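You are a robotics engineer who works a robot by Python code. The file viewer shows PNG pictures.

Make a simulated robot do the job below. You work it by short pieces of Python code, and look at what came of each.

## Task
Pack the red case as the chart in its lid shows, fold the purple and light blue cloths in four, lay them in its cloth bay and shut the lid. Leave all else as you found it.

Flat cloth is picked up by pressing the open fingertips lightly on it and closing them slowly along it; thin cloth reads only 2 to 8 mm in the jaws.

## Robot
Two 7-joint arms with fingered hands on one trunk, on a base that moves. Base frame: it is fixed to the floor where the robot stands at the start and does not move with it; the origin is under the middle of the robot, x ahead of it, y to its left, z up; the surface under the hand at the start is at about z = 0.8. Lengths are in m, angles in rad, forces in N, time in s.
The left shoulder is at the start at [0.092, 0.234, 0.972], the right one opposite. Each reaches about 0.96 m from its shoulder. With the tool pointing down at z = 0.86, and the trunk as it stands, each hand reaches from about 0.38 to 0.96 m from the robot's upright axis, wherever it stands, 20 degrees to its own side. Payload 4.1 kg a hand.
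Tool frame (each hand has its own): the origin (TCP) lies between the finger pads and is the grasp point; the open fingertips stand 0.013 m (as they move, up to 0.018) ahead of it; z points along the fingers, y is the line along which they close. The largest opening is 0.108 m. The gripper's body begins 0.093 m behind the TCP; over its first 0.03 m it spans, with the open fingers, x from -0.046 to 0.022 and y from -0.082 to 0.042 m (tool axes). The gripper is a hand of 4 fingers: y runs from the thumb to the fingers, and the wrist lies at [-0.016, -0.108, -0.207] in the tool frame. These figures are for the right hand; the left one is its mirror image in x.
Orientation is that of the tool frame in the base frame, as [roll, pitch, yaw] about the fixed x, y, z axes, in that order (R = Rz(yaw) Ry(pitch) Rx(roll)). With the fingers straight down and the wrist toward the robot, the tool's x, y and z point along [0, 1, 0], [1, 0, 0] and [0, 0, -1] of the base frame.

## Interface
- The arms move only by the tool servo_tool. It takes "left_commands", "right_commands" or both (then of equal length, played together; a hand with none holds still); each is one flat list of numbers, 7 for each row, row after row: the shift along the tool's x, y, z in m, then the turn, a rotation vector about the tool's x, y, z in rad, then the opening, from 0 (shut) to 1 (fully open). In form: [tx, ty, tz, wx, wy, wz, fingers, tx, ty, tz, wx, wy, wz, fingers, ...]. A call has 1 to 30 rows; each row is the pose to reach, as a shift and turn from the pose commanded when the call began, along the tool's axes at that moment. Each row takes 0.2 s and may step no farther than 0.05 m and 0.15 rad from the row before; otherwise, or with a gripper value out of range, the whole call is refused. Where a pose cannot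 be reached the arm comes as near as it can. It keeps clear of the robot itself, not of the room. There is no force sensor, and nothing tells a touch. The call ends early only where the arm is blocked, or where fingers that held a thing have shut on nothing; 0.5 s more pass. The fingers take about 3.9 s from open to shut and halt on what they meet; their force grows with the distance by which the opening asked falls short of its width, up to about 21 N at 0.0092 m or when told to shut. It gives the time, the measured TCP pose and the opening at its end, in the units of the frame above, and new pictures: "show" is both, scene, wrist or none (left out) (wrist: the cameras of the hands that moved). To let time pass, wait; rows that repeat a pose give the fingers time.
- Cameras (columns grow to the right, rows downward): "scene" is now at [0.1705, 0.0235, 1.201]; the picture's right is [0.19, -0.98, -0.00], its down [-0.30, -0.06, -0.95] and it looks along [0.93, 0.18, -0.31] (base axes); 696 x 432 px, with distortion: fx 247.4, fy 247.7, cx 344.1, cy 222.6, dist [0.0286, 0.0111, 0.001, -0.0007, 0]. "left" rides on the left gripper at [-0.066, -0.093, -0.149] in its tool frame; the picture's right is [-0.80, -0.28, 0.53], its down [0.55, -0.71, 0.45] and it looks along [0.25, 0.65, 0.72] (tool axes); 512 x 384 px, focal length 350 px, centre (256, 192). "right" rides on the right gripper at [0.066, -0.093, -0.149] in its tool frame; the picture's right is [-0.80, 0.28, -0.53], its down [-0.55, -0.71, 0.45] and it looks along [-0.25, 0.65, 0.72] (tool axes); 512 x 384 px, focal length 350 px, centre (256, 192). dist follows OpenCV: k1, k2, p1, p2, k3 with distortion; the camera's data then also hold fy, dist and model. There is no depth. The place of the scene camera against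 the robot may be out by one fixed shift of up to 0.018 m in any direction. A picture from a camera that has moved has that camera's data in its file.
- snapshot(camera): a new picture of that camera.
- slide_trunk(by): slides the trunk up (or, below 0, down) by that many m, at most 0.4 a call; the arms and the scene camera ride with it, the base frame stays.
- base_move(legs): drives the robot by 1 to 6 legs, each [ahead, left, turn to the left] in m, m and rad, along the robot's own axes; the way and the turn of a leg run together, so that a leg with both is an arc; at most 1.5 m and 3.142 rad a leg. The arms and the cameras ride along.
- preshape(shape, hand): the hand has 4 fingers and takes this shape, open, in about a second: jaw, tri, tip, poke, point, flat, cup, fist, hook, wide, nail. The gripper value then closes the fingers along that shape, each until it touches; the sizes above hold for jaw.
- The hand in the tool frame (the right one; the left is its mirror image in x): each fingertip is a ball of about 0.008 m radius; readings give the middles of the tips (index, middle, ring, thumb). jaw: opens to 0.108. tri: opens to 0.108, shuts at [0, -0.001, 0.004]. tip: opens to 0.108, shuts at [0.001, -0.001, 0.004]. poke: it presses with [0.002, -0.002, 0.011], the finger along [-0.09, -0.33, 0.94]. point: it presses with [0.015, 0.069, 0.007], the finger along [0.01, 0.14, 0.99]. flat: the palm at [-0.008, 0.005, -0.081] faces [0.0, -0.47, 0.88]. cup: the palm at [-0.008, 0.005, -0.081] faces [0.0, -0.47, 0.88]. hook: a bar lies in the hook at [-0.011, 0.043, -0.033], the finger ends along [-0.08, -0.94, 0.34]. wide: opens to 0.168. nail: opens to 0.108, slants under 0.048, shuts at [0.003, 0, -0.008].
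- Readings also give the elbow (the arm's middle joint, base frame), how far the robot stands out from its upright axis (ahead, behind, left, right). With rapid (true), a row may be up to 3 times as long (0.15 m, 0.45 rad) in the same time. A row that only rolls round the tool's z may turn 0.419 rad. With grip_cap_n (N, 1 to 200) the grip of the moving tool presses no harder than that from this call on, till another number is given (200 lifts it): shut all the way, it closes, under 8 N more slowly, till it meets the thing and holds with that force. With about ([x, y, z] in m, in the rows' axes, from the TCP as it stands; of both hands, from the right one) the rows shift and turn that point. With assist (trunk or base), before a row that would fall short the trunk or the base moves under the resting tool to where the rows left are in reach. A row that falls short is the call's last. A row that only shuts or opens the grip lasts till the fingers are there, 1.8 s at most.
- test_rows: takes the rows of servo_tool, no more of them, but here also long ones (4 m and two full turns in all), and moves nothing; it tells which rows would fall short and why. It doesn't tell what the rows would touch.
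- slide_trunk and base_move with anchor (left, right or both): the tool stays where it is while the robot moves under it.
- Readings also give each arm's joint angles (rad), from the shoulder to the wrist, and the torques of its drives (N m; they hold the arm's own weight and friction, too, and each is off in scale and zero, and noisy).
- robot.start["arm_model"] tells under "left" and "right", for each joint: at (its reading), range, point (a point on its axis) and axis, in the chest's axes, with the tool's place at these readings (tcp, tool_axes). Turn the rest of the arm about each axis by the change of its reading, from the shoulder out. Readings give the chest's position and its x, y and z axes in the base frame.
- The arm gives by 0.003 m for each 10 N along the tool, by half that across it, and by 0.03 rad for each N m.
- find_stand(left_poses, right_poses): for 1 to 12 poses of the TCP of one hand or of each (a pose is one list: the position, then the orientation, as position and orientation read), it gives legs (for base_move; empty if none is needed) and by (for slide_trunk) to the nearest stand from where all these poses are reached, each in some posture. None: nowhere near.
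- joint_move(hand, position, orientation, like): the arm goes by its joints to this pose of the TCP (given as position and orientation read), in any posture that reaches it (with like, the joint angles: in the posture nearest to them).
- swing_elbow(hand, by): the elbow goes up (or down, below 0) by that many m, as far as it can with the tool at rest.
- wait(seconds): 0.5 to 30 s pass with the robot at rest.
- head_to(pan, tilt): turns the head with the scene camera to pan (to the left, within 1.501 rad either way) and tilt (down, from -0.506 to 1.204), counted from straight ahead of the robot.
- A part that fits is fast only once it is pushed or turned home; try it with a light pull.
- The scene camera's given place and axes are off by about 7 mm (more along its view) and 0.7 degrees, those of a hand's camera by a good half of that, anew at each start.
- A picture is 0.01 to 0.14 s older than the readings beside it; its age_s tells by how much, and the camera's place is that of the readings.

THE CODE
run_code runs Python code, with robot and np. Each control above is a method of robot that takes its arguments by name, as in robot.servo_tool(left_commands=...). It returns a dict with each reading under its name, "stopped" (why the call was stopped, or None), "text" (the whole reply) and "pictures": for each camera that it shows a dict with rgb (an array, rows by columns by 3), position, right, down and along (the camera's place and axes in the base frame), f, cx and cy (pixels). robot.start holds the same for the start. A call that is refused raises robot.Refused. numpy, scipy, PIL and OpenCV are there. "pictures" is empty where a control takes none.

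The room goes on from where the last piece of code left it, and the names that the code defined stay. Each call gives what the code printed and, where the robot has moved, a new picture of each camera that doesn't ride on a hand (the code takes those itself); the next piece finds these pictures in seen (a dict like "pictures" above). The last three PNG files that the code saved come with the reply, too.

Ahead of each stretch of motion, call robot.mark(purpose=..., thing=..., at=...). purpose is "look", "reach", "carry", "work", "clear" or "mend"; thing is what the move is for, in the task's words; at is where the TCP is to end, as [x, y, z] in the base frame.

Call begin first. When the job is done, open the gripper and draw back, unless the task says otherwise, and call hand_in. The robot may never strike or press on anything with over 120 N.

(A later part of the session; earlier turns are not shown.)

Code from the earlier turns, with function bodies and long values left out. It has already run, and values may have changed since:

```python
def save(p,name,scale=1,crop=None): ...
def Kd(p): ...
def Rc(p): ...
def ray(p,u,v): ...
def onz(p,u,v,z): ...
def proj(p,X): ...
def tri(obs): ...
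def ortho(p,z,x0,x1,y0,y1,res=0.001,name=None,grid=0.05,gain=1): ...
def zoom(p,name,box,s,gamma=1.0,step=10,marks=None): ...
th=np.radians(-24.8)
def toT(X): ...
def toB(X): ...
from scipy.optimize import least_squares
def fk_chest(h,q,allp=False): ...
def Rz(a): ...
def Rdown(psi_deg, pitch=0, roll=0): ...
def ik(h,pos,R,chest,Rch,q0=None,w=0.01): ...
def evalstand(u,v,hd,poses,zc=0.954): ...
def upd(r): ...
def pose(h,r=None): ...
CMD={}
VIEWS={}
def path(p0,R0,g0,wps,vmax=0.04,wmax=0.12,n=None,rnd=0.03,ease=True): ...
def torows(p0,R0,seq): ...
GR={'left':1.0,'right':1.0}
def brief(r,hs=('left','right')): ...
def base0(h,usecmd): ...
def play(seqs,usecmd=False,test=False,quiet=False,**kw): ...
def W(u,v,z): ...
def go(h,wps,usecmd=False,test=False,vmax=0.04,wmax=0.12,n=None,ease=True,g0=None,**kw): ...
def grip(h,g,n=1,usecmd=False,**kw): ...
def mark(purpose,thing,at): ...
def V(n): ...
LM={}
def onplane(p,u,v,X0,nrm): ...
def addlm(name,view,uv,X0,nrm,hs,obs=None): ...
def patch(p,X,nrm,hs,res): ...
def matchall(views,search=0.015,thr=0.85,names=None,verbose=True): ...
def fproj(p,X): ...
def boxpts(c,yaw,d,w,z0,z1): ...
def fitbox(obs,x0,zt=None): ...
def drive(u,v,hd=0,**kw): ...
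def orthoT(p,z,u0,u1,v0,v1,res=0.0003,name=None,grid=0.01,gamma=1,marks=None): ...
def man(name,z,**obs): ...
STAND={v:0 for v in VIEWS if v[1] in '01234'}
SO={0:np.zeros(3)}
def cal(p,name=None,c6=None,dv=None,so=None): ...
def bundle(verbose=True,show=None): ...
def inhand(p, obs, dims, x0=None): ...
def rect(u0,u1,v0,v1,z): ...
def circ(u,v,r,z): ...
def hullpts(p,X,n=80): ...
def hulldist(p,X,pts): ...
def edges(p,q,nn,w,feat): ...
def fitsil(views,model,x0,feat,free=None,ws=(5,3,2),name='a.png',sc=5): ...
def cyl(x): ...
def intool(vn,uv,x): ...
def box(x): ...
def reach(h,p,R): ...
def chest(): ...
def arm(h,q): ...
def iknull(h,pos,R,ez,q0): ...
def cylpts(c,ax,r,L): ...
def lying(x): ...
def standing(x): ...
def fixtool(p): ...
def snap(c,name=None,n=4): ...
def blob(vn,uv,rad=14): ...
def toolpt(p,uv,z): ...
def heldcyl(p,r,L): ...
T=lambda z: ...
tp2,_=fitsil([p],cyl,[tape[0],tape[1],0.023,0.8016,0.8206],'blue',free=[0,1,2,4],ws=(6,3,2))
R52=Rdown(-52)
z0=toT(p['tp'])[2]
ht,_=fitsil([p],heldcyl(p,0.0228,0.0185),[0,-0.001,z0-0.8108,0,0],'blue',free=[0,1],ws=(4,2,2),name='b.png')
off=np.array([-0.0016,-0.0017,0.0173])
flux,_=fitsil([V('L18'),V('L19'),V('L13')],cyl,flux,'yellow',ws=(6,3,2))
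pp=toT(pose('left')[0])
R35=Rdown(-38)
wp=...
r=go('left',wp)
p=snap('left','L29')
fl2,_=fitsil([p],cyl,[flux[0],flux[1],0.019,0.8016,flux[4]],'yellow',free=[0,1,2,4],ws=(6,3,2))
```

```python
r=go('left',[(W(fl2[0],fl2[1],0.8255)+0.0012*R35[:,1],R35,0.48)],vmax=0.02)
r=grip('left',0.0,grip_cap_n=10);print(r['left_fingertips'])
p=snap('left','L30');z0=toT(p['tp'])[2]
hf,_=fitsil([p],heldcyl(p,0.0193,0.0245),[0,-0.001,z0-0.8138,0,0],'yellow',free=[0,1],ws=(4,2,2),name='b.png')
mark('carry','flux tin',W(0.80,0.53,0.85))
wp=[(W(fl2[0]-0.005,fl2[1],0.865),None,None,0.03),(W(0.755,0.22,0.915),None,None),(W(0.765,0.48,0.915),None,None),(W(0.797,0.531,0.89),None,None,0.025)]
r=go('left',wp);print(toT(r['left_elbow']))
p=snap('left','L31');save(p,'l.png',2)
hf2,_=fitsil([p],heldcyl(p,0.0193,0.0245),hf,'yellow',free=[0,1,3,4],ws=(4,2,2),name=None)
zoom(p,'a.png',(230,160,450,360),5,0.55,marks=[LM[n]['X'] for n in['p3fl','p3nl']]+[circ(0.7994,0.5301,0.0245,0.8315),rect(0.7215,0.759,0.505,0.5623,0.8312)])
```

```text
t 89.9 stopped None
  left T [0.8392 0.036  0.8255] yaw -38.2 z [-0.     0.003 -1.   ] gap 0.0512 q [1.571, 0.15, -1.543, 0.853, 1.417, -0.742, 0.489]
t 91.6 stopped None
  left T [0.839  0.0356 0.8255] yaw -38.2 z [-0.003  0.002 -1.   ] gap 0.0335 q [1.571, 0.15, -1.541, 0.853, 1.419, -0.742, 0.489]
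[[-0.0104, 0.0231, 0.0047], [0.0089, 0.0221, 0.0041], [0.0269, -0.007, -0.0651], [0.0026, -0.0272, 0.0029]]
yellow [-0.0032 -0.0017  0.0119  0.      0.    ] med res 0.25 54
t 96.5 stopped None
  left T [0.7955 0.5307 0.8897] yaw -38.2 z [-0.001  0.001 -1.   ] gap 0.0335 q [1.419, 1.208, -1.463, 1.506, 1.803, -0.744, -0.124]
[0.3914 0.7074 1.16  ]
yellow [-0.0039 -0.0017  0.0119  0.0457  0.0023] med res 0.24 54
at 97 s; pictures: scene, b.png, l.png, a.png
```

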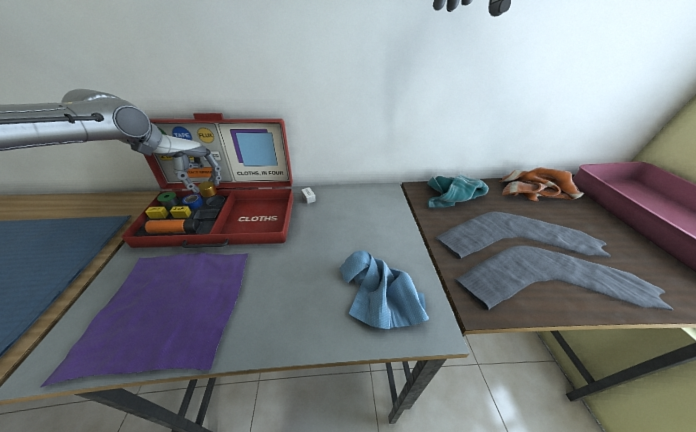

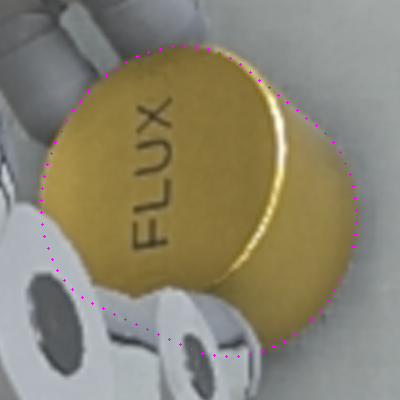

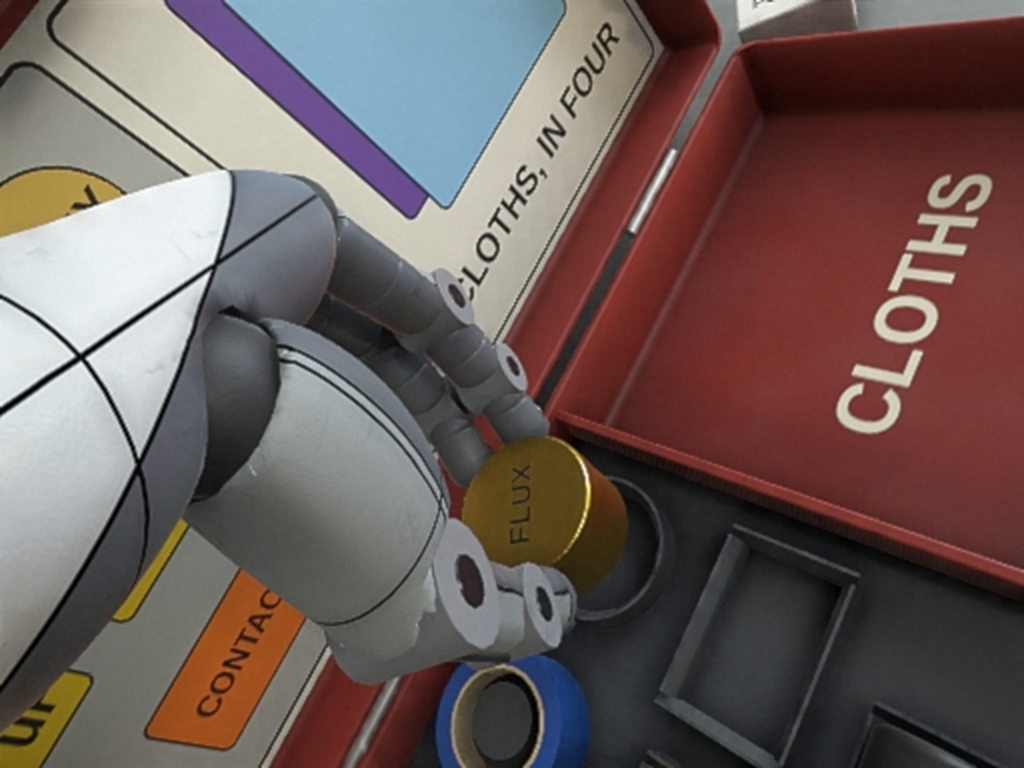

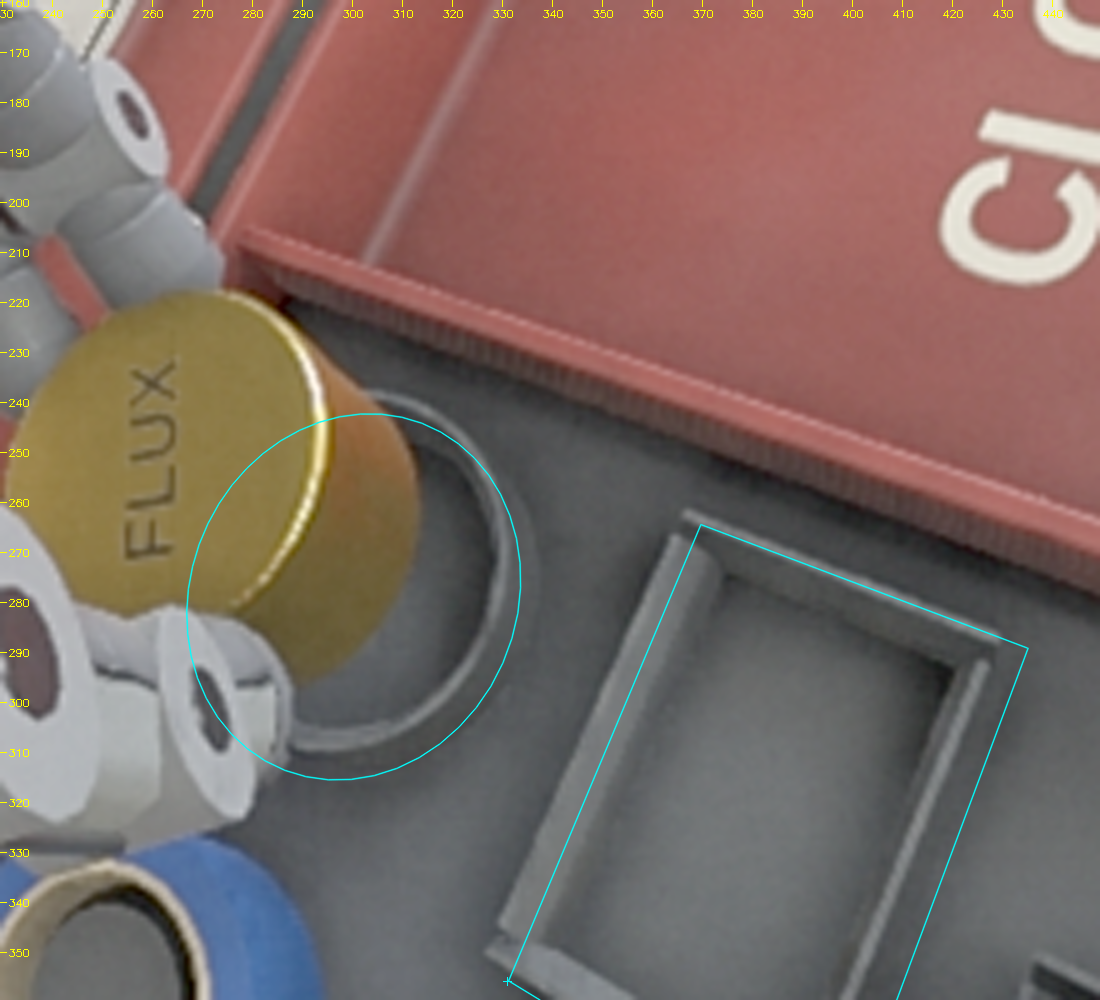

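```python
for uv in [(326.5,350),(366.2,262.3),(429.5,287.3)]: print(toT(onz(p,*uv,0.8313)))
pts=np.array([toT(onz(p,*uv,0.8315))[:2] for uv in [(304,237.3),(315,240.5),(324,248),(330,260),(331.3,272),(328,287),(320,299),(310,306),(298,309.5),(290,309)]])
s=least_squares(lambda x:np.linalg.norm(pts-x[:2],axis=1)-0.0245,[0.8,0.53]);print(s.x,s.fun.round(4));fp=s.x
orthoT(p,0.8047,0.64,0.87,0.30,0.60,0.0003,'o.png',gamma=0.7)
old={n:toT(LM[n]['X']) for n in 'CTS'}
matchall(['L31'],0.008,0.85,names=['C','T','S'])
for n in 'CTS':
    o=LM[n]['obs'].pop('L31',None)
    if o is not None: print(n,toT(onz(p,*o,old[n][2]))-old[n])
```

```text
[0.7627 0.561  0.8313]
[0.7613 0.5046 0.8313]
[0.7242 0.5052 0.8313]
[0.8021 0.5275] [ 0.0002  0.0001 -0.0001 -0.0002 -0.0002  0.0002  0.0003  0.0001 -0.     -0.0001]
C ['L31:0.96']
T ['L31:0.96']
S ['L31:0.96']
C [ 0.0002 -0.0016  0.    ]
T [-0.0007 -0.0014  0.    ]
S [-0.0018 -0.0014  0.    ]
at 97 s; pictures: o.png
```

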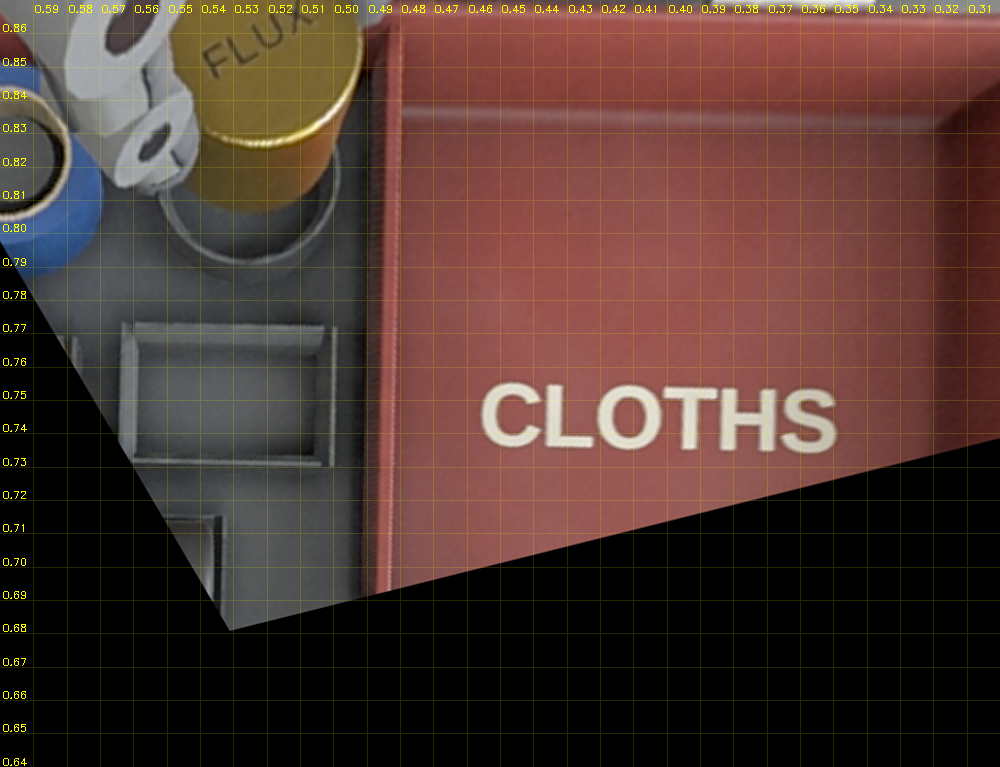

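```python
off=np.array([-0.0034,-0.0017,0.0242])
r=go('left',[(W(fp[0],fp[1],0.842)-R35@off,R35,None,0.02),(W(fp[0],fp[1],0.826)-R35@off,R35,None,0.008)])
p=snap('left','L32');print(toT(p['tp']+p['tR']@off));zoom(p,'a.png',(215,130,425,340),4,0.55)
mark('clear','flux tin',W(0.79,0.53,0.89))
pp=pose('left')[0]
r=play({'left':[(pp,R35,0.39),(pp-0.001*R35[:,1],R35,0.39),(pp-0.002*R35[:,1],R35,0.39),(pp-0.002*R35[:,1],R35,0.39)]})
p=snap('left','L33');zoom(p,'b.png',(215,130,425,340),4,0.55);print(r['left_fingertips'])
fz,_=fitsil([V('L19'),V('L12'),V('R5')],box,[0.835,0.2644,-0.65,0.0277,0.0462,0.8016,0.825],'light',free=[0,1,2,3,4,6],name='c.png')
```

```text
t 98.0 stopped None
  left T [0.8058 0.5288 0.8506] yaw -38.2 z [-0.001  0.001 -1.   ] gap 0.0335 q [1.379, 1.154, -1.489, 1.445, 1.803, -0.688, -0.157]
[0.8027 0.5278 0.8267]
t 99.3 stopped None
  left T [0.8044 0.5301 0.8502] yaw -37.7 z [ 0.006 -0.001 -1.   ] gap 0.0425 q [1.377, 1.162, -1.494, 1.463, 1.785, -0.67, -0.134]
[[-0.0089, 0.0292, 0.0051], [0.0084, 0.0283, 0.0036], [0.0274, -0.0085, -0.0639], [0.002, -0.0296, 0.0033]]
light [ 0.8357  0.2641 -0.656   0.0274  0.0469  0.8016  0.8241] med res 0.26 208
at 99 s; pictures: scene, a.png, b.png, c.png
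```

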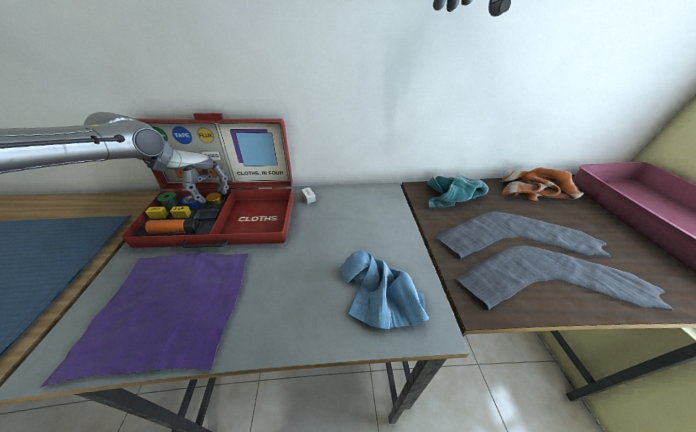

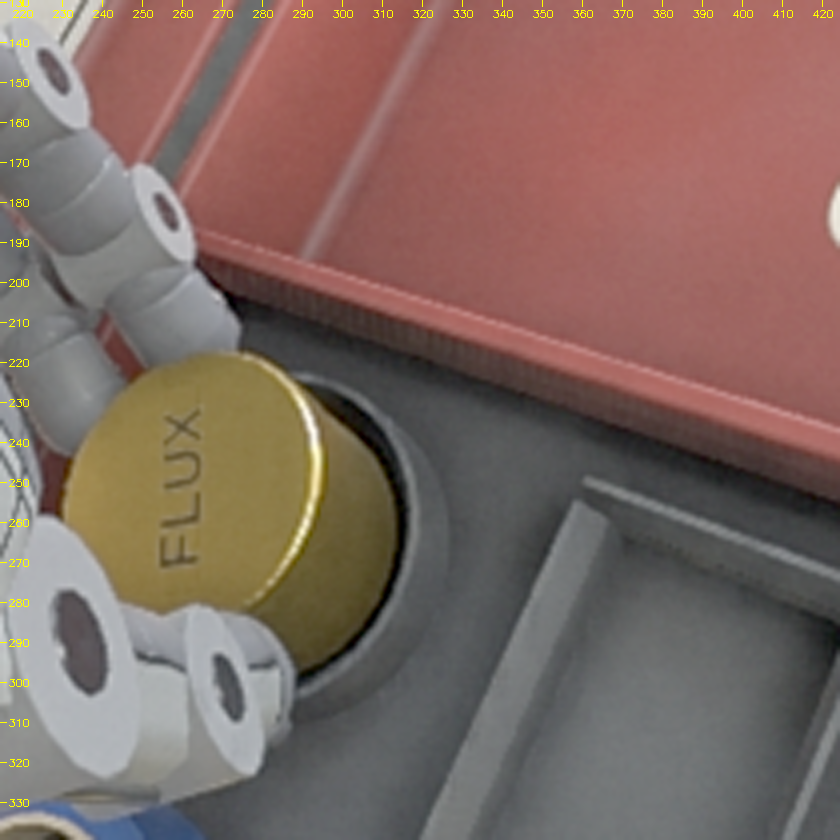

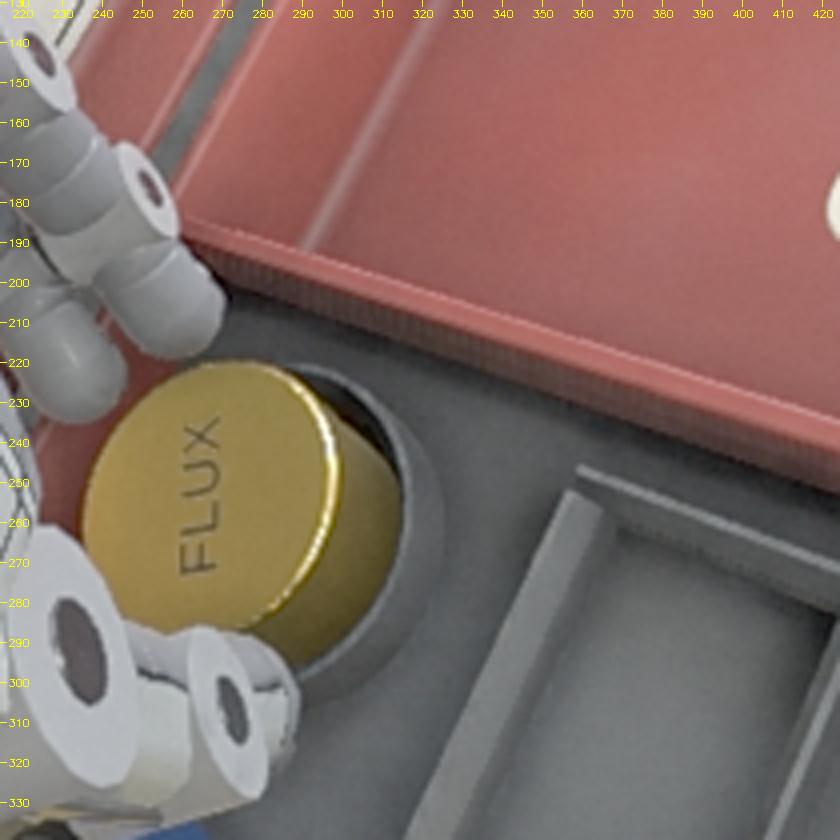

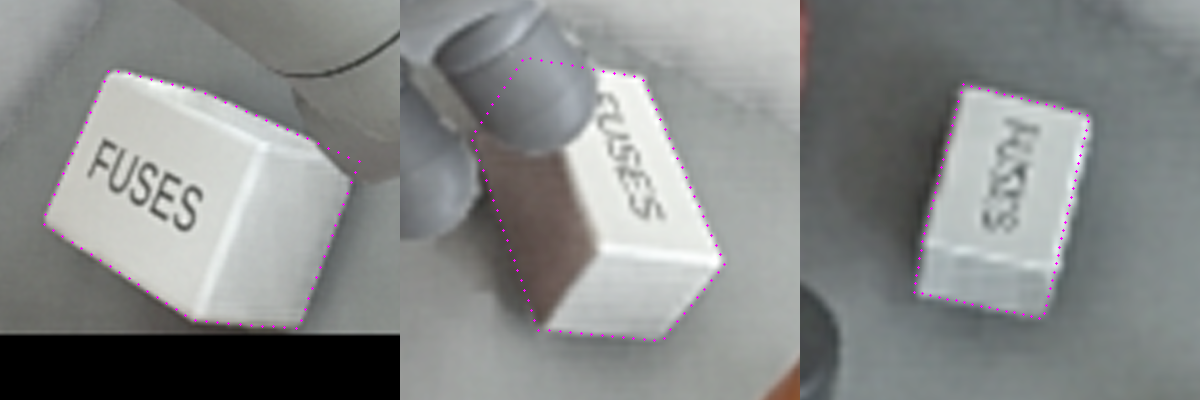

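```python
Rf=Rdown(fz[2]*100,0,18);Ct=np.array([0,-0.0013,0.004])
Tf=W(fz[0],fz[1],0.8181)-Rf@Ct;pre=Tf-0.04*Rf[:,2]
mark('reach','fuse box',Tf)
pp=toT(pose('left')[0])
wp=[(W(pp[0],pp[1],0.872),None,0.4,0.02),(W(0.765,0.48,0.90),Rdown(-45,0,5),0.4),(W(0.77,0.27,0.895),Rf,0.4),(pre,Rf,0.4,0.025)]
go('left',wp,test=True)
r=go('left',wp);print(toT(r['left_elbow']))
p=snap('left','L34');save(p,'l.png',2);s=snap('scene','S34');zoom(s,'s.png',(220,100,380,240),6,0.8)
fz2,_=fitsil([p],box,fz,'light',free=[0,1,2],ws=(5,3,2))
```

```text
13 rows: every row is in reach
left fingertips at the last pose, as now bent (base frame): [[0.848, -0.141, 0.853], [0.865, -0.14, 0.859], [0.862, -0.104, 0.929], [0.859, -0.082, 0.858]]
t 102.9 stopped None
  left T [0.8239 0.2573 0.8591] yaw -65.5 z [ 0.28   0.131 -0.951] gap 0.0422 q [1.515, 0.766, -1.576, 1.524, 1.342, -0.62, 0.002]
[0.4882 0.5693 1.136 ]
light [ 0.8361  0.2644 -0.6571  0.0274  0.0469  0.8016  0.8241] med res 0.22 69
at 103 s; pictures: scene, l.png, s.png, a.png
```

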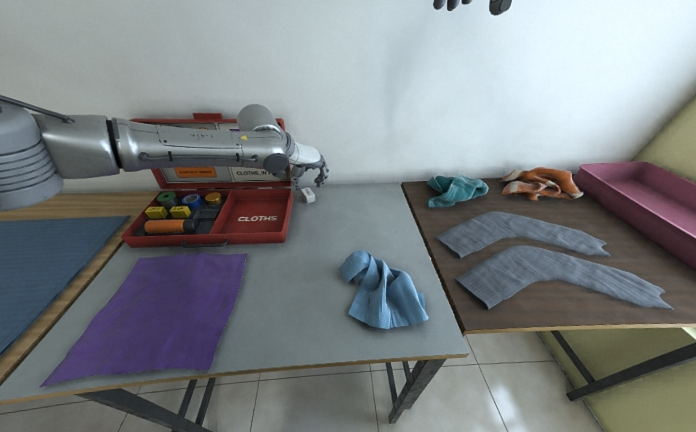

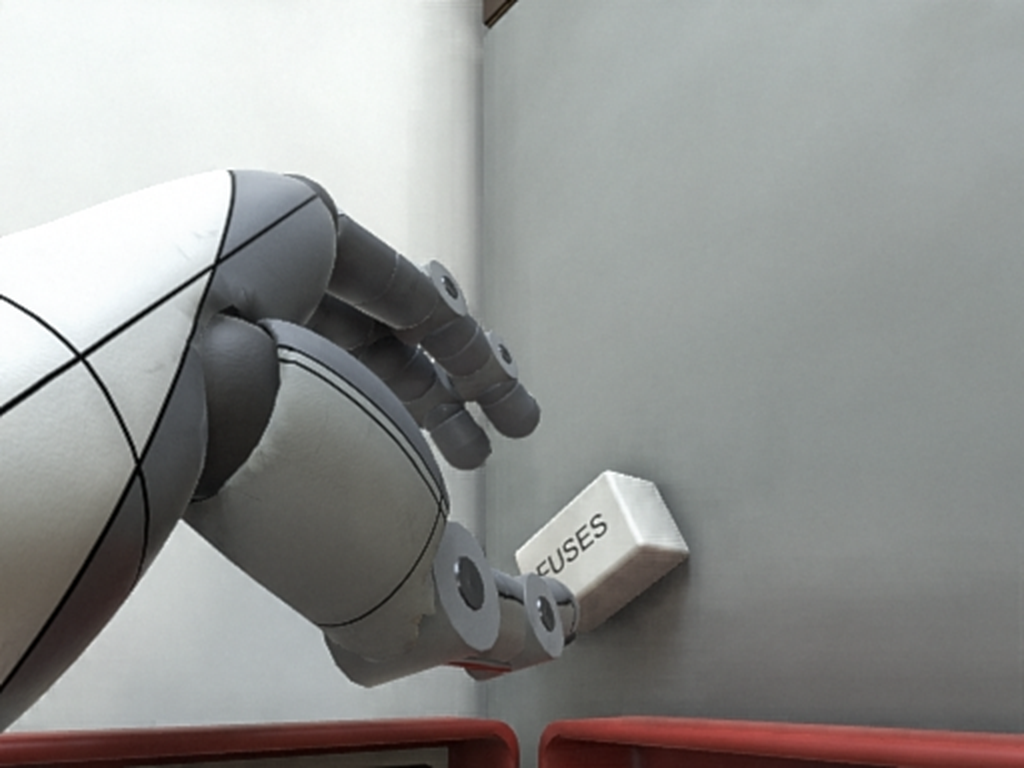

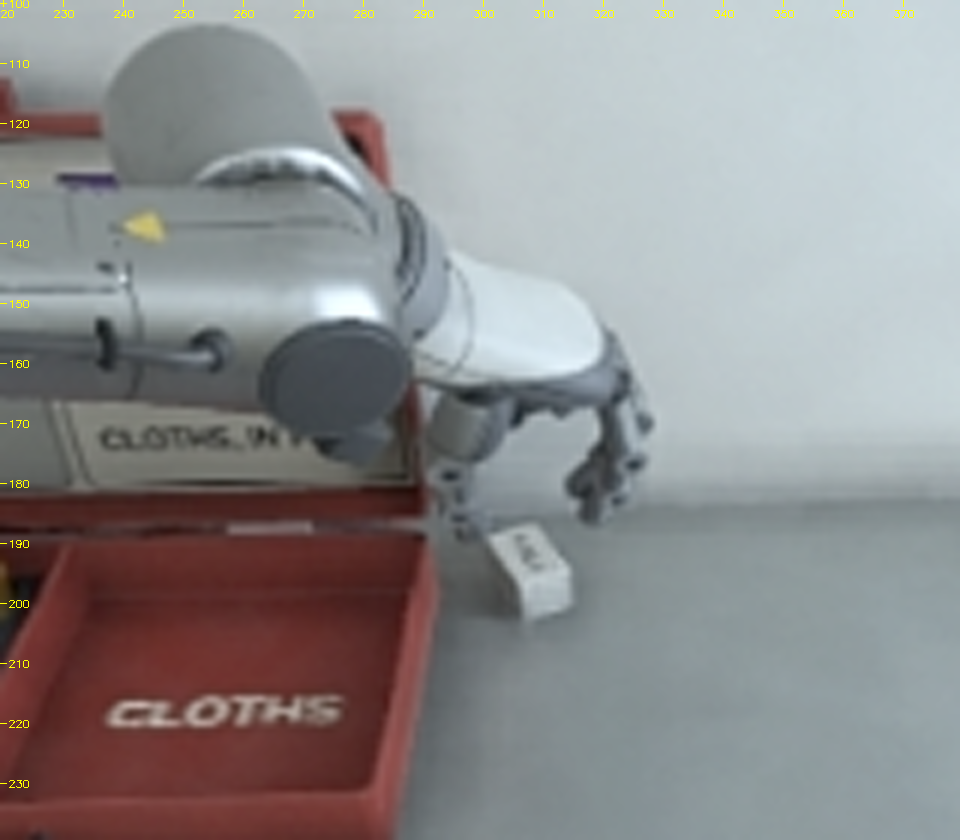

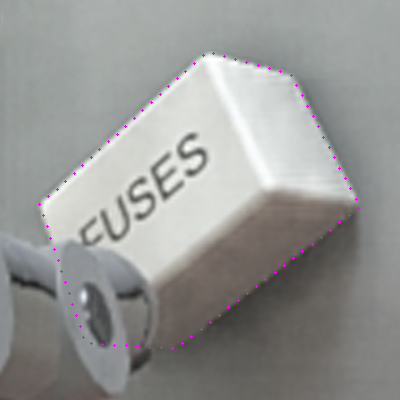

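```python
Tf=W(fz2[0],fz2[1],0.8181)-Rf@Ct
r=go('left',[(Tf,Rf,0.35)],vmax=0.018)
r=grip('left',0.0,grip_cap_n=6);print(r['left_fingertips'])
p=snap('left','L35');fz3,_=fitsil([p],box,fz2,'light',free=[0,1,2],ws=(4,2,2),name='b.png')
Bh=(box(fz3)-p['tp'])@p['tR'];off=Bh[::2].mean(0);print(off)
Rq=Rdown(-1.3-(fz3[2]*100-fz[2]*100),0,18)
mark('carry','fuse box',W(0.7434,0.5331,0.842))
wp=[(Tf-0.035*Rf[:,2],None,None,0.025),(W(0.77,0.28,0.895),Rdown(-55,0,18),None),(W(0.745,0.50,0.90),Rdown(-6,0,18),None),(W(0.7434,0.5331,0.842)-Rq@off,Rq,None,0.025)]
r=go('left',wp);print(toT(r['left_elbow']))
p=snap('left','L36');save(p,'l.png',2)
Bw=Bh@p['tR'].T+p['tp'];print(toT(Bw[::2]))
zoom(p,'a.png',(215,150,405,350),5,0.6,marks=list(Bw)+[rect(0.7247,0.762,0.505,0.5612,0.8313)])
```

```text
t 104.2 stopped None
  left T [0.8352 0.2632 0.8221] yaw -65.5 z [ 0.278  0.13  -0.952] gap 0.0384 q [1.473, 0.726, -1.604, 1.449, 1.342, -0.562, -0.04]
t 105.7 stopped None
  left T [0.8353 0.2631 0.8225] yaw -65.5 z [ 0.28   0.131 -0.951] gap 0.0226 q [1.473, 0.728, -1.604, 1.449, 1.342, -0.562, -0.038]
[[-0.0089, 0.018, 0.0045], [0.0091, 0.0184, 0.005], [0.027, -0.0083, -0.0665], [0.001, -0.0218, 0.0027]]
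light [ 0.8358  0.2651 -0.6487  0.0274  0.0469  0.8016  0.8241] med res 0.25 57
[-0.0063 -0.0014  0.0203]
t 109.5 stopped None
  left T [0.7462 0.5334 0.8622] yaw -2.2 z [ 0.011  0.307 -0.952] gap 0.0223 q [1.353, 1.215, -1.562, 1.915, 0.789, -1.145, 1.147]
[0.3863 0.7161 1.141 ]
[[0.7307 0.511  0.8411]
 [0.732  0.558  0.841 ]
 [0.7581 0.5103 0.8412]
 [0.7594 0.5572 0.8411]]
at 110 s; pictures: scene, b.png, l.png, a.png
```

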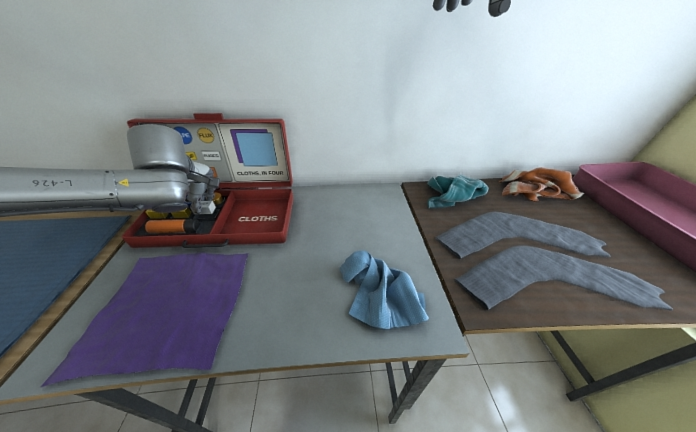

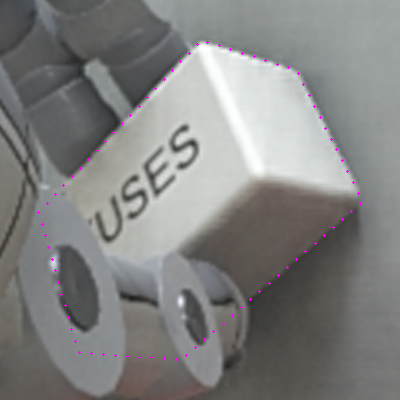

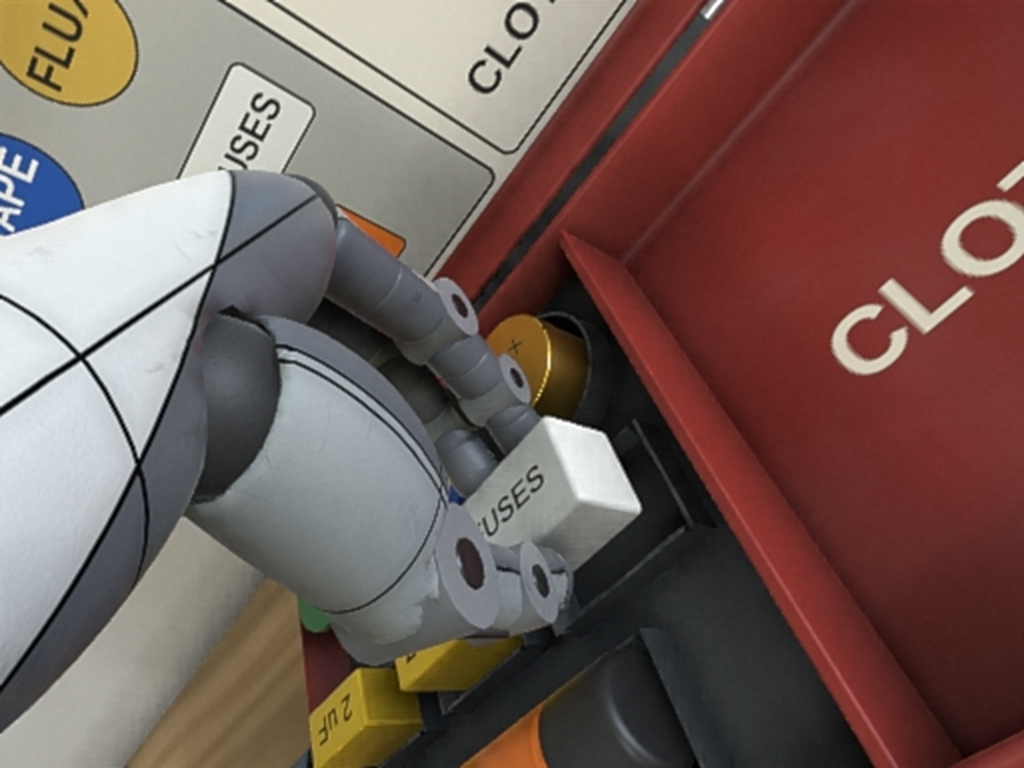

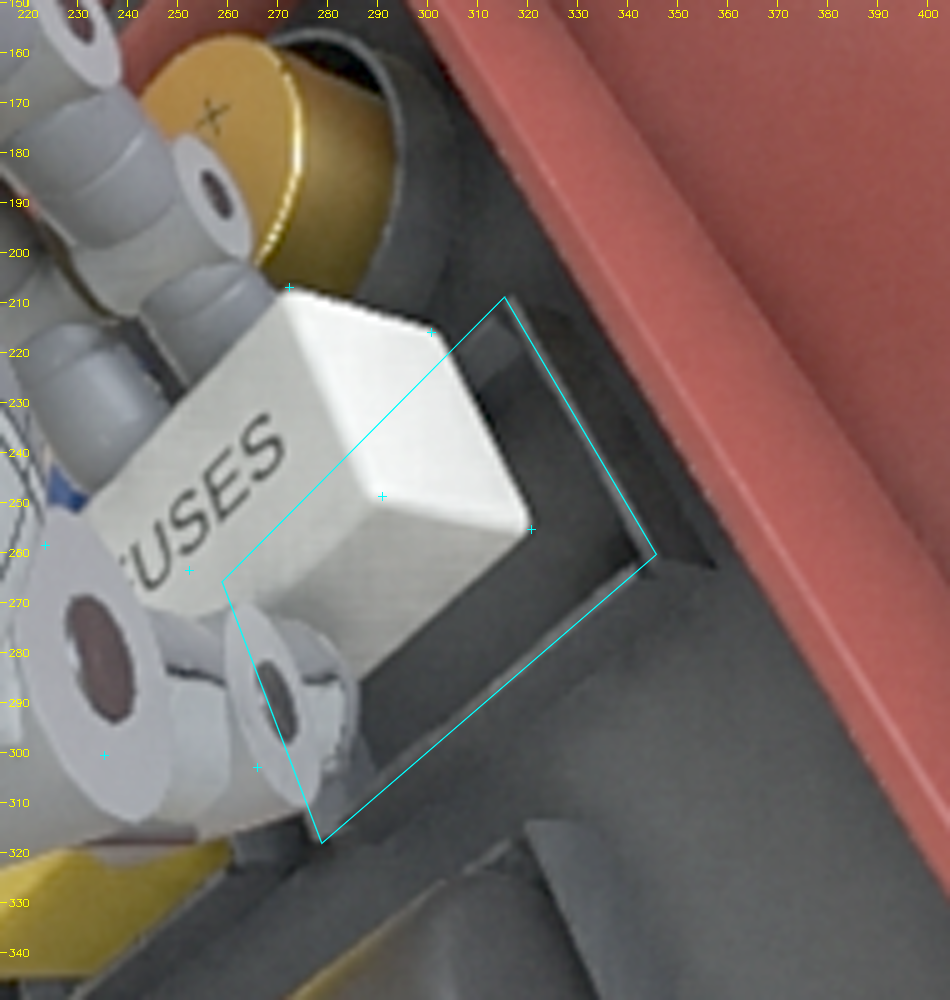

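```python
r=go('left',[(W(0.7438,0.5333,0.8262)-Rq@off,Rq,None)],vmax=0.008)
mark('clear','fuse box',W(0.73,0.52,0.90))
r=grip('left',0.31)
p=snap('left','L37');zoom(p,'a.png',(215,150,405,350),4,0.6)
s=snap('scene','S37');q=snap('right','R37')
orthoT(s,0.803,0.32,0.70,0.33,0.75,0.0005,'o.png',grid=0.02,gamma=0.8)
orthoT(V('S34'),0.803,0.32,0.70,-0.08,0.34,0.0005,'o2.png',grid=0.02,gamma=0.8)
```

```text
t 110.8 stopped None
  left T [0.7454 0.5323 0.8474] yaw -2.1 z [ 0.012  0.307 -0.952] gap 0.022 q [1.33, 1.201, -1.578, 1.906, 0.752, -1.129, 1.173]
t 112.3 stopped None
  left T [0.7451 0.5328 0.8475] yaw -2.2 z [ 0.012  0.307 -0.952] gap 0.0319 q [1.328, 1.203, -1.578, 1.906, 0.752, -1.129, 1.173]
at 112 s; pictures: scene, a.png, o.png, o2.png
```

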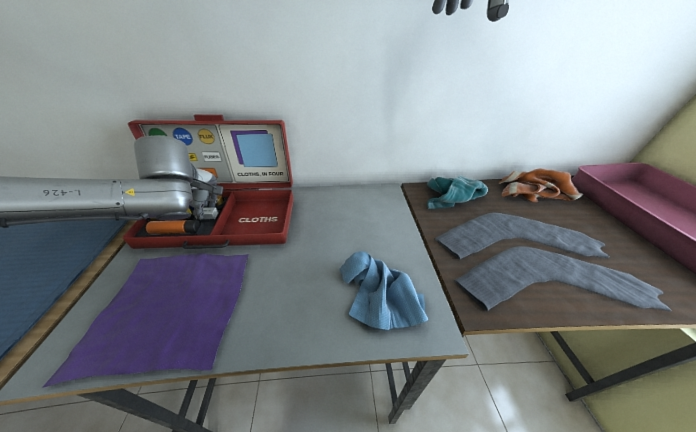

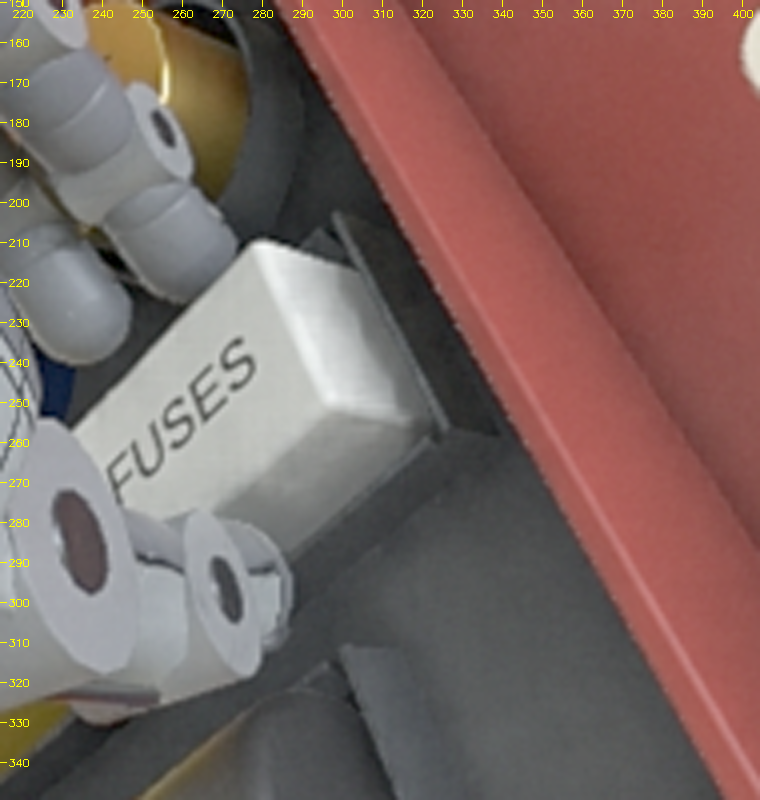

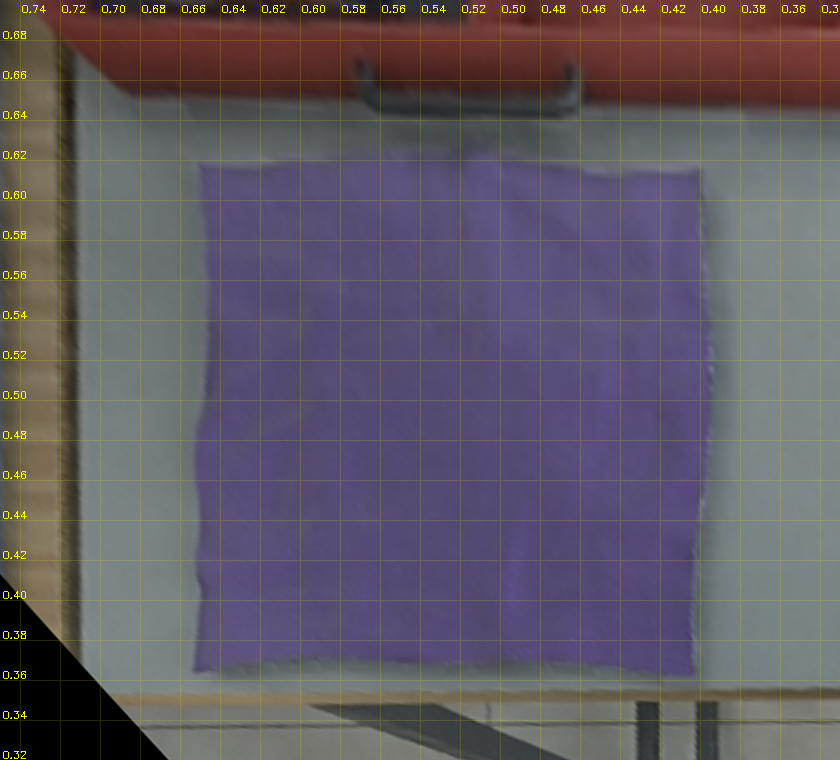

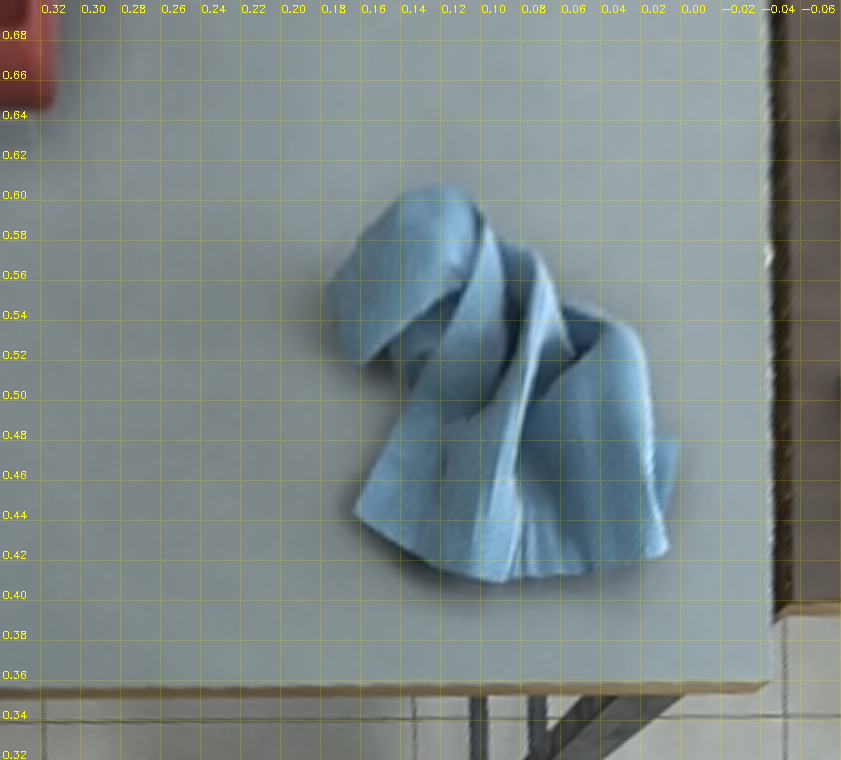

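```python
poses=[('pickL','left',[0.376,0.62,0.813],Rdown(-90,0,25)),('placeL','left',[0.60,0.61,0.83],Rdown(-90,0,-25)),
('pickR','right',[0.376,0.436,0.813],Rdown(90,0,-25)),('placeR','right',[0.60,0.445,0.83],Rdown(90,0,25))]
for st,zc in [((0.036,0.197,0),1.094),((-0.05,0.40,0),1.094),((-0.05,0.40,0),1.2),((-0.03,0.33,0),1.15),((-0.08,0.45,0),1.15)]:
    print(st,zc);evalstand(*st,poses,zc)
for n,h,p_,R in poses: print(n,end=' ');reach(h,toB(p_),R)
```

```text
(0.036, 0.197, 0) 1.094
  pickL left [ 1.69  2.2  -2.21  2.43  2.16 -0.56 -1.75] 0.000 0.000 elbow [0.03 0.79 1.2 ]
  placeL left [ 0.81  0.98 -0.43  1.25  1.91 -1.96 -0.96] 0.000 0.000 elbow [0.36 0.71 0.99]
  pickR right [ 1.69  0.1  -1.49  1.94 -2.38  1.08 -2.4 ] 0.000 0.000 elbow [0.49 0.08 1.13]
  placeR right [ 1.41  0.27 -1.28  1.34 -1.57  0.87 -2.97] 0.077 0.420 elbow [ 0.5  -0.01  1.05]
(-0.05, 0.4, 0) 1.094
  pickL left [ 0.17  0.28  0.15  2.48  1.12 -1.98 -0.98] 0.031 0.062 elbow [0.12 0.75 0.74]
  placeL left [ 1.05  0.65 -0.58  1.1   1.8  -1.81 -0.79] 0.000 0.000 elbow [0.37 0.79 0.99]
  pickR right [ 1.47  0.74 -1.5   2.25 -2.36  0.87 -2.74] 0.000 0.000 elbow [0.4  0.03 1.12]
  placeR right [ 1.4   0.65 -1.38  1.58 -1.57  0.81 -2.97] 0.104 0.585 elbow [0.4  0.05 1.09]
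(-0.05, 0.4, 0) 1.2
  pickL left [ 0.43  1.36 -1.19  2.43  0.56 -0.51 -0.26] 0.000 0.000 elbow [0.13 1.   1.12]
  placeL left [ 1.    0.55 -0.65  0.91  1.72 -1.72 -1.  ] 0.000 0.000 elbow [0.36 0.76 1.06]
  pickR right [ 1.29  0.65 -1.62  2.14 -2.63  0.82 -2.7 ] 0.000 0.000 elbow [0.39 0.04 1.15]
  placeR right [ 1.58  0.56 -1.94  1.54 -1.57  0.25 -2.97] 0.097 0.599 elbow [0.42 0.1  1.23]
(-0.03, 0.33, 0) 1.15
  pickL left [ 0.71  1.69 -1.53  2.48  0.58 -0.21 -0.23] 0.000 0.000 elbow [0.12 0.94 1.19]
  placeL left [ 0.95  0.71 -0.58  1.08  1.79 -1.81 -0.95] 0.000 0.000 elbow [0.36 0.75 1.02]
  pickR right [ 1.43  0.47 -1.56  2.12 -2.53  0.95 -2.59] 0.000 0.000 elbow [0.44 0.05 1.13]
  placeR right [ 1.45  0.51 -1.56  1.49 -1.57  0.61 -2.97] 0.093 0.545 elbow [0.44 0.04 1.14]
(-0.08, 0.45, 0) 1.15
  pickL left [ 0.59  1.25 -1.14  2.48  0.68 -0.71 -0.2 ] 0.000 0.000 elbow [0.15 1.03 1.05]
  placeL left [ 1.14  0.45 -0.64  0.77  1.7  -1.75 -0.97] 0.000 0.000 elbow [0.36 0.76 1.04]
  pickR right [ 1.36  0.85 -1.59  2.17 -2.43  0.69 -2.86] 0.000 0.000 elbow [0.34 0.03 1.15]
  placeR right [ 1.61  0.68 -1.91  1.6  -1.57  0.31 -2.97] 0.108 0.660 elbow [0.37 0.11 1.21]
pickL every row is in reach
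placeL every row is in reach
pickR every row is in reach
placeR right hand would fall short: row 1 (row 1: joint 7 at its end (1 is at the shoulder); short by 0.187 m and 0.506 rad; another posture of the arm reaches the last pose; with assist the robot looks for a place from which the rows are in reach)
at 112 s; pictures: scene
```

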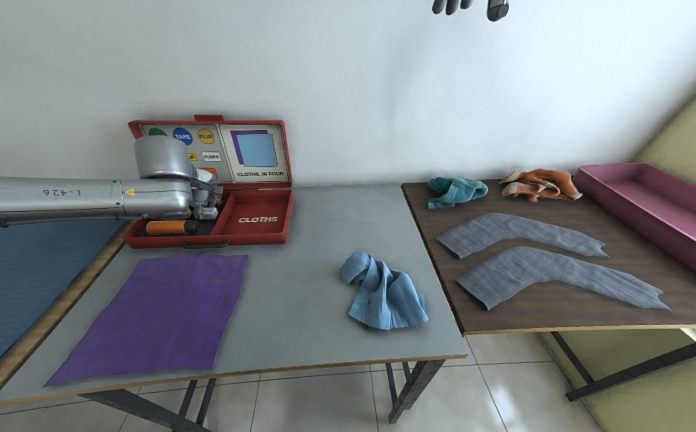

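```python
def evalstand2(u,v,hd,poses,zc,seed):
    c=toB([u,v,zc]);Rch=Rz(th+np.radians(hd));qs=dict(seed)
    for n,h,p,R in poses:
        q,e,er=ik(h,toB(p),R,c,Rch,qs[h]);T,A,pts=fk_chest(h,q,True)
        print(' ',n,h,np.round(q,2),'%.3f %.3f'%(e,er),'elbow',np.round(toT(Rch@pts[3]+c),2),'wrist',np.round(toT(Rch@pts[5]+c),2))
seed={'left':np.array([1.2,1.1,-1.2,1.9,1.2,-1.0,0.3]),'right':np.array([1.3,0.7,-1.3,1.9,1.0,-1.0,0.3])}
poses2=poses+[('A','left',[0.445,0.155,0.82],Rdown(-45)),('B','right',[0.43,0.02,0.83],Rdown(45)),('bayL','left',[0.745,0.405,0.83],Rdown(0)),('bayR','right',[0.745,0.405,0.83],Rdown(45)),('farL','left',[0.72,0.24,0.83],Rdown(-60)),('farR','right',[0.72,0.02,0.83],Rdown(60))]
for st,zc in [((-0.04,0.29,0),1.15),((-0.04,0.29,0),1.094)]:
    print(st,zc);evalstand2(*st,poses2,zc,seed)
```

```text
(-0.04, 0.29, 0) 1.15
  pickL left [ 0.87  1.76 -1.63  2.45  1.08 -0.15 -0.68] 0.000 0.000 elbow [0.1  0.9  1.22] wrist [0.3  0.73 1.01]
  placeL left [ 1.05  0.77 -0.77  0.9   1.91 -1.79 -1.1 ] 0.000 0.000 elbow [0.36 0.72 1.06] wrist [0.7  0.72 1.01]
  pickR right [ 1.05  0.38 -1.54  2.2   0.33 -1.18  0.44] 0.000 0.000 elbow [ 0.38 -0.    0.98] wrist [0.3  0.33 1.01]
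  placeR right [ 1.39 -0.09 -0.67  0.38  1.6  -1.47 -0.84] 0.001 0.002 elbow [0.39 0.2  1.08] wrist [0.7  0.34 1.01]
  A left [ 1.01  0.37 -1.33  2.05  0.51 -1.34  1.05] 0.000 0.000 elbow [0.38 0.58 0.97] wrist [0.38 0.24 1.03]
  B right [ 0.74  1.52 -1.27  2.41  0.77 -0.6   0.62] 0.000 0.000 elbow [ 0.16 -0.31  1.15] wrist [ 0.37 -0.07  1.04]
  bayL left [ 1.13  0.61 -1.2   1.43  0.69 -1.15  1.17] 0.000 0.000 elbow [0.39 0.66 1.05] wrist [0.64 0.42 1.04]
  bayR right [ 1.34  0.2  -1.25  0.94  1.19 -0.82  0.26] 0.000 0.000 elbow [0.42 0.1  1.07] wrist [0.68 0.32 1.04]
  farL left [ 1.27  0.4  -1.2   1.16  1.38 -0.86 -0.09] 0.000 0.000 elbow [0.42 0.56 1.07] wrist [0.68 0.34 1.04]
  farR right [ 1.03  0.84 -0.89  1.23  1.64 -1.05 -0.63] 0.000 0.000 elbow [ 0.35 -0.16  1.06] wrist [ 0.68 -0.08  1.04]
(-0.04, 0.29, 0) 1.094
  pickL left [-0.24  1.45 -0.    2.48  1.55 -0.78 -0.99] 0.002 0.004 elbow [0.01 0.91 1.05] wrist [0.3  0.73 1.01]
  placeL left [ 1.09  0.83 -0.75  0.99  1.97 -1.82 -1.01] 0.000 0.000 elbow [0.36 0.73 1.03] wrist [0.7  0.72 1.01]
  pickR right [ 1.17  0.4  -1.48  2.29  0.45 -1.24  0.49] 0.000 0.000 elbow [0.4  0.   0.97] wrist [0.3  0.33 1.01]
  placeR right [ 1.38  0.03 -0.76  0.67  1.71 -1.49 -0.64] 0.000 0.000 elbow [0.41 0.16 1.03] wrist [0.7  0.34 1.01]
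  A left [ 1.13  0.4  -1.29  2.12  0.63 -1.39  1.11] 0.000 0.000 elbow [0.4  0.58 0.96] wrist [0.38 0.24 1.03]
  B right [ 0.93  1.61 -1.32  2.48  0.94 -0.62  0.59] 0.000 0.000 elbow [ 0.15 -0.31  1.14] wrist [ 0.37 -0.07  1.04]
  bayL left [ 1.21  0.66 -1.2   1.49  0.78 -1.21  1.17] 0.000 0.000 elbow [0.4  0.66 1.03] wrist [0.64 0.42 1.04]
  bayR right [ 1.4   0.25 -1.22  1.02  1.21 -0.9   0.29] 0.000 0.000 elbow [0.42 0.09 1.05] wrist [0.68 0.32 1.04]
  farL left [ 1.33  0.44 -1.17  1.22  1.41 -0.92 -0.05] 0.000 0.000 elbow [0.42 0.57 1.04] wrist [0.68 0.34 1.04]
  farR right [ 1.08  0.89 -0.88  1.29  1.66 -1.11 -0.57] 0.000 0.000 elbow [ 0.35 -0.17  1.03] wrist [ 0.68 -0.08  1.04]
at 112 s; pictures: none, as the robot has not moved
```

```python
pp,RR=pose('left')
r=go('left',[(pp-0.03*RR[:,2],None,0.32,0.02),(W(0.66,0.52,0.92),Rdown(-20,0,15),0.34)])
p=snap('left','L38');save(p,'l.png',2)
mark('reach','purple cloth',W(0.376,0.62,0.813))
r=drive(-0.025,0.31)
r=upd(robot.slide_trunk(by=0.035));CMD.clear()
for v in VIEWS:
    if v not in STAND: STAND[v]=1
SO[1]=np.zeros(3)
for h in('left','right'):
    r=upd(robot.preshape(shape='tip',hand=h));print(r[h+'_fingertips'],r[h+'_finger_gap']);GR[h]=1.0
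brief(r)
s=snap('scene','S39');save(s,'s.png',2);snap('left','L39');q=snap('right','R39');save(q,'r.png',2)
```

```text
t 114.0 stopped None
  left T [0.6601 0.5203 0.9203] yaw -20.1 z [ 0.093  0.244 -0.965] gap 0.0347 q [1.417, 1.485, -1.548, 2.241, 0.883, -0.981, 0.934]
stopped None base [-0.028   0.3103  0.    ] -0.12366408819081036
[[-0.0008, 0.0586, 0.0041], [0.0085, -0.0041, -0.0472], [0.0273, -0.0079, -0.0603], [0.0068, -0.0611, 0.0024]] 0.1023
[[0.0001, 0.0572, 0.0045], [-0.0102, -0.0048, -0.0458], [-0.0271, -0.0078, -0.054], [-0.0071, -0.0611, 0.0015]] 0.1038
t 118.6 stopped None
  left T [0.5923 0.6404 0.9545] yaw -19.3 z [ 0.088  0.246 -0.965] gap 0.1051 q [1.417, 1.485, -1.55, 2.244, 0.881, -0.983, 0.937]
  right T [0.5138 0.153  1.2975] yaw 0.1 z [-0.004 -0.    -1.   ] gap 0.1038 q [2.059, 1.187, -1.155, 1.63, -1.491, 1.693, -2.217]
at 119 s; pictures: scene, l.png, s.png, r.png
```

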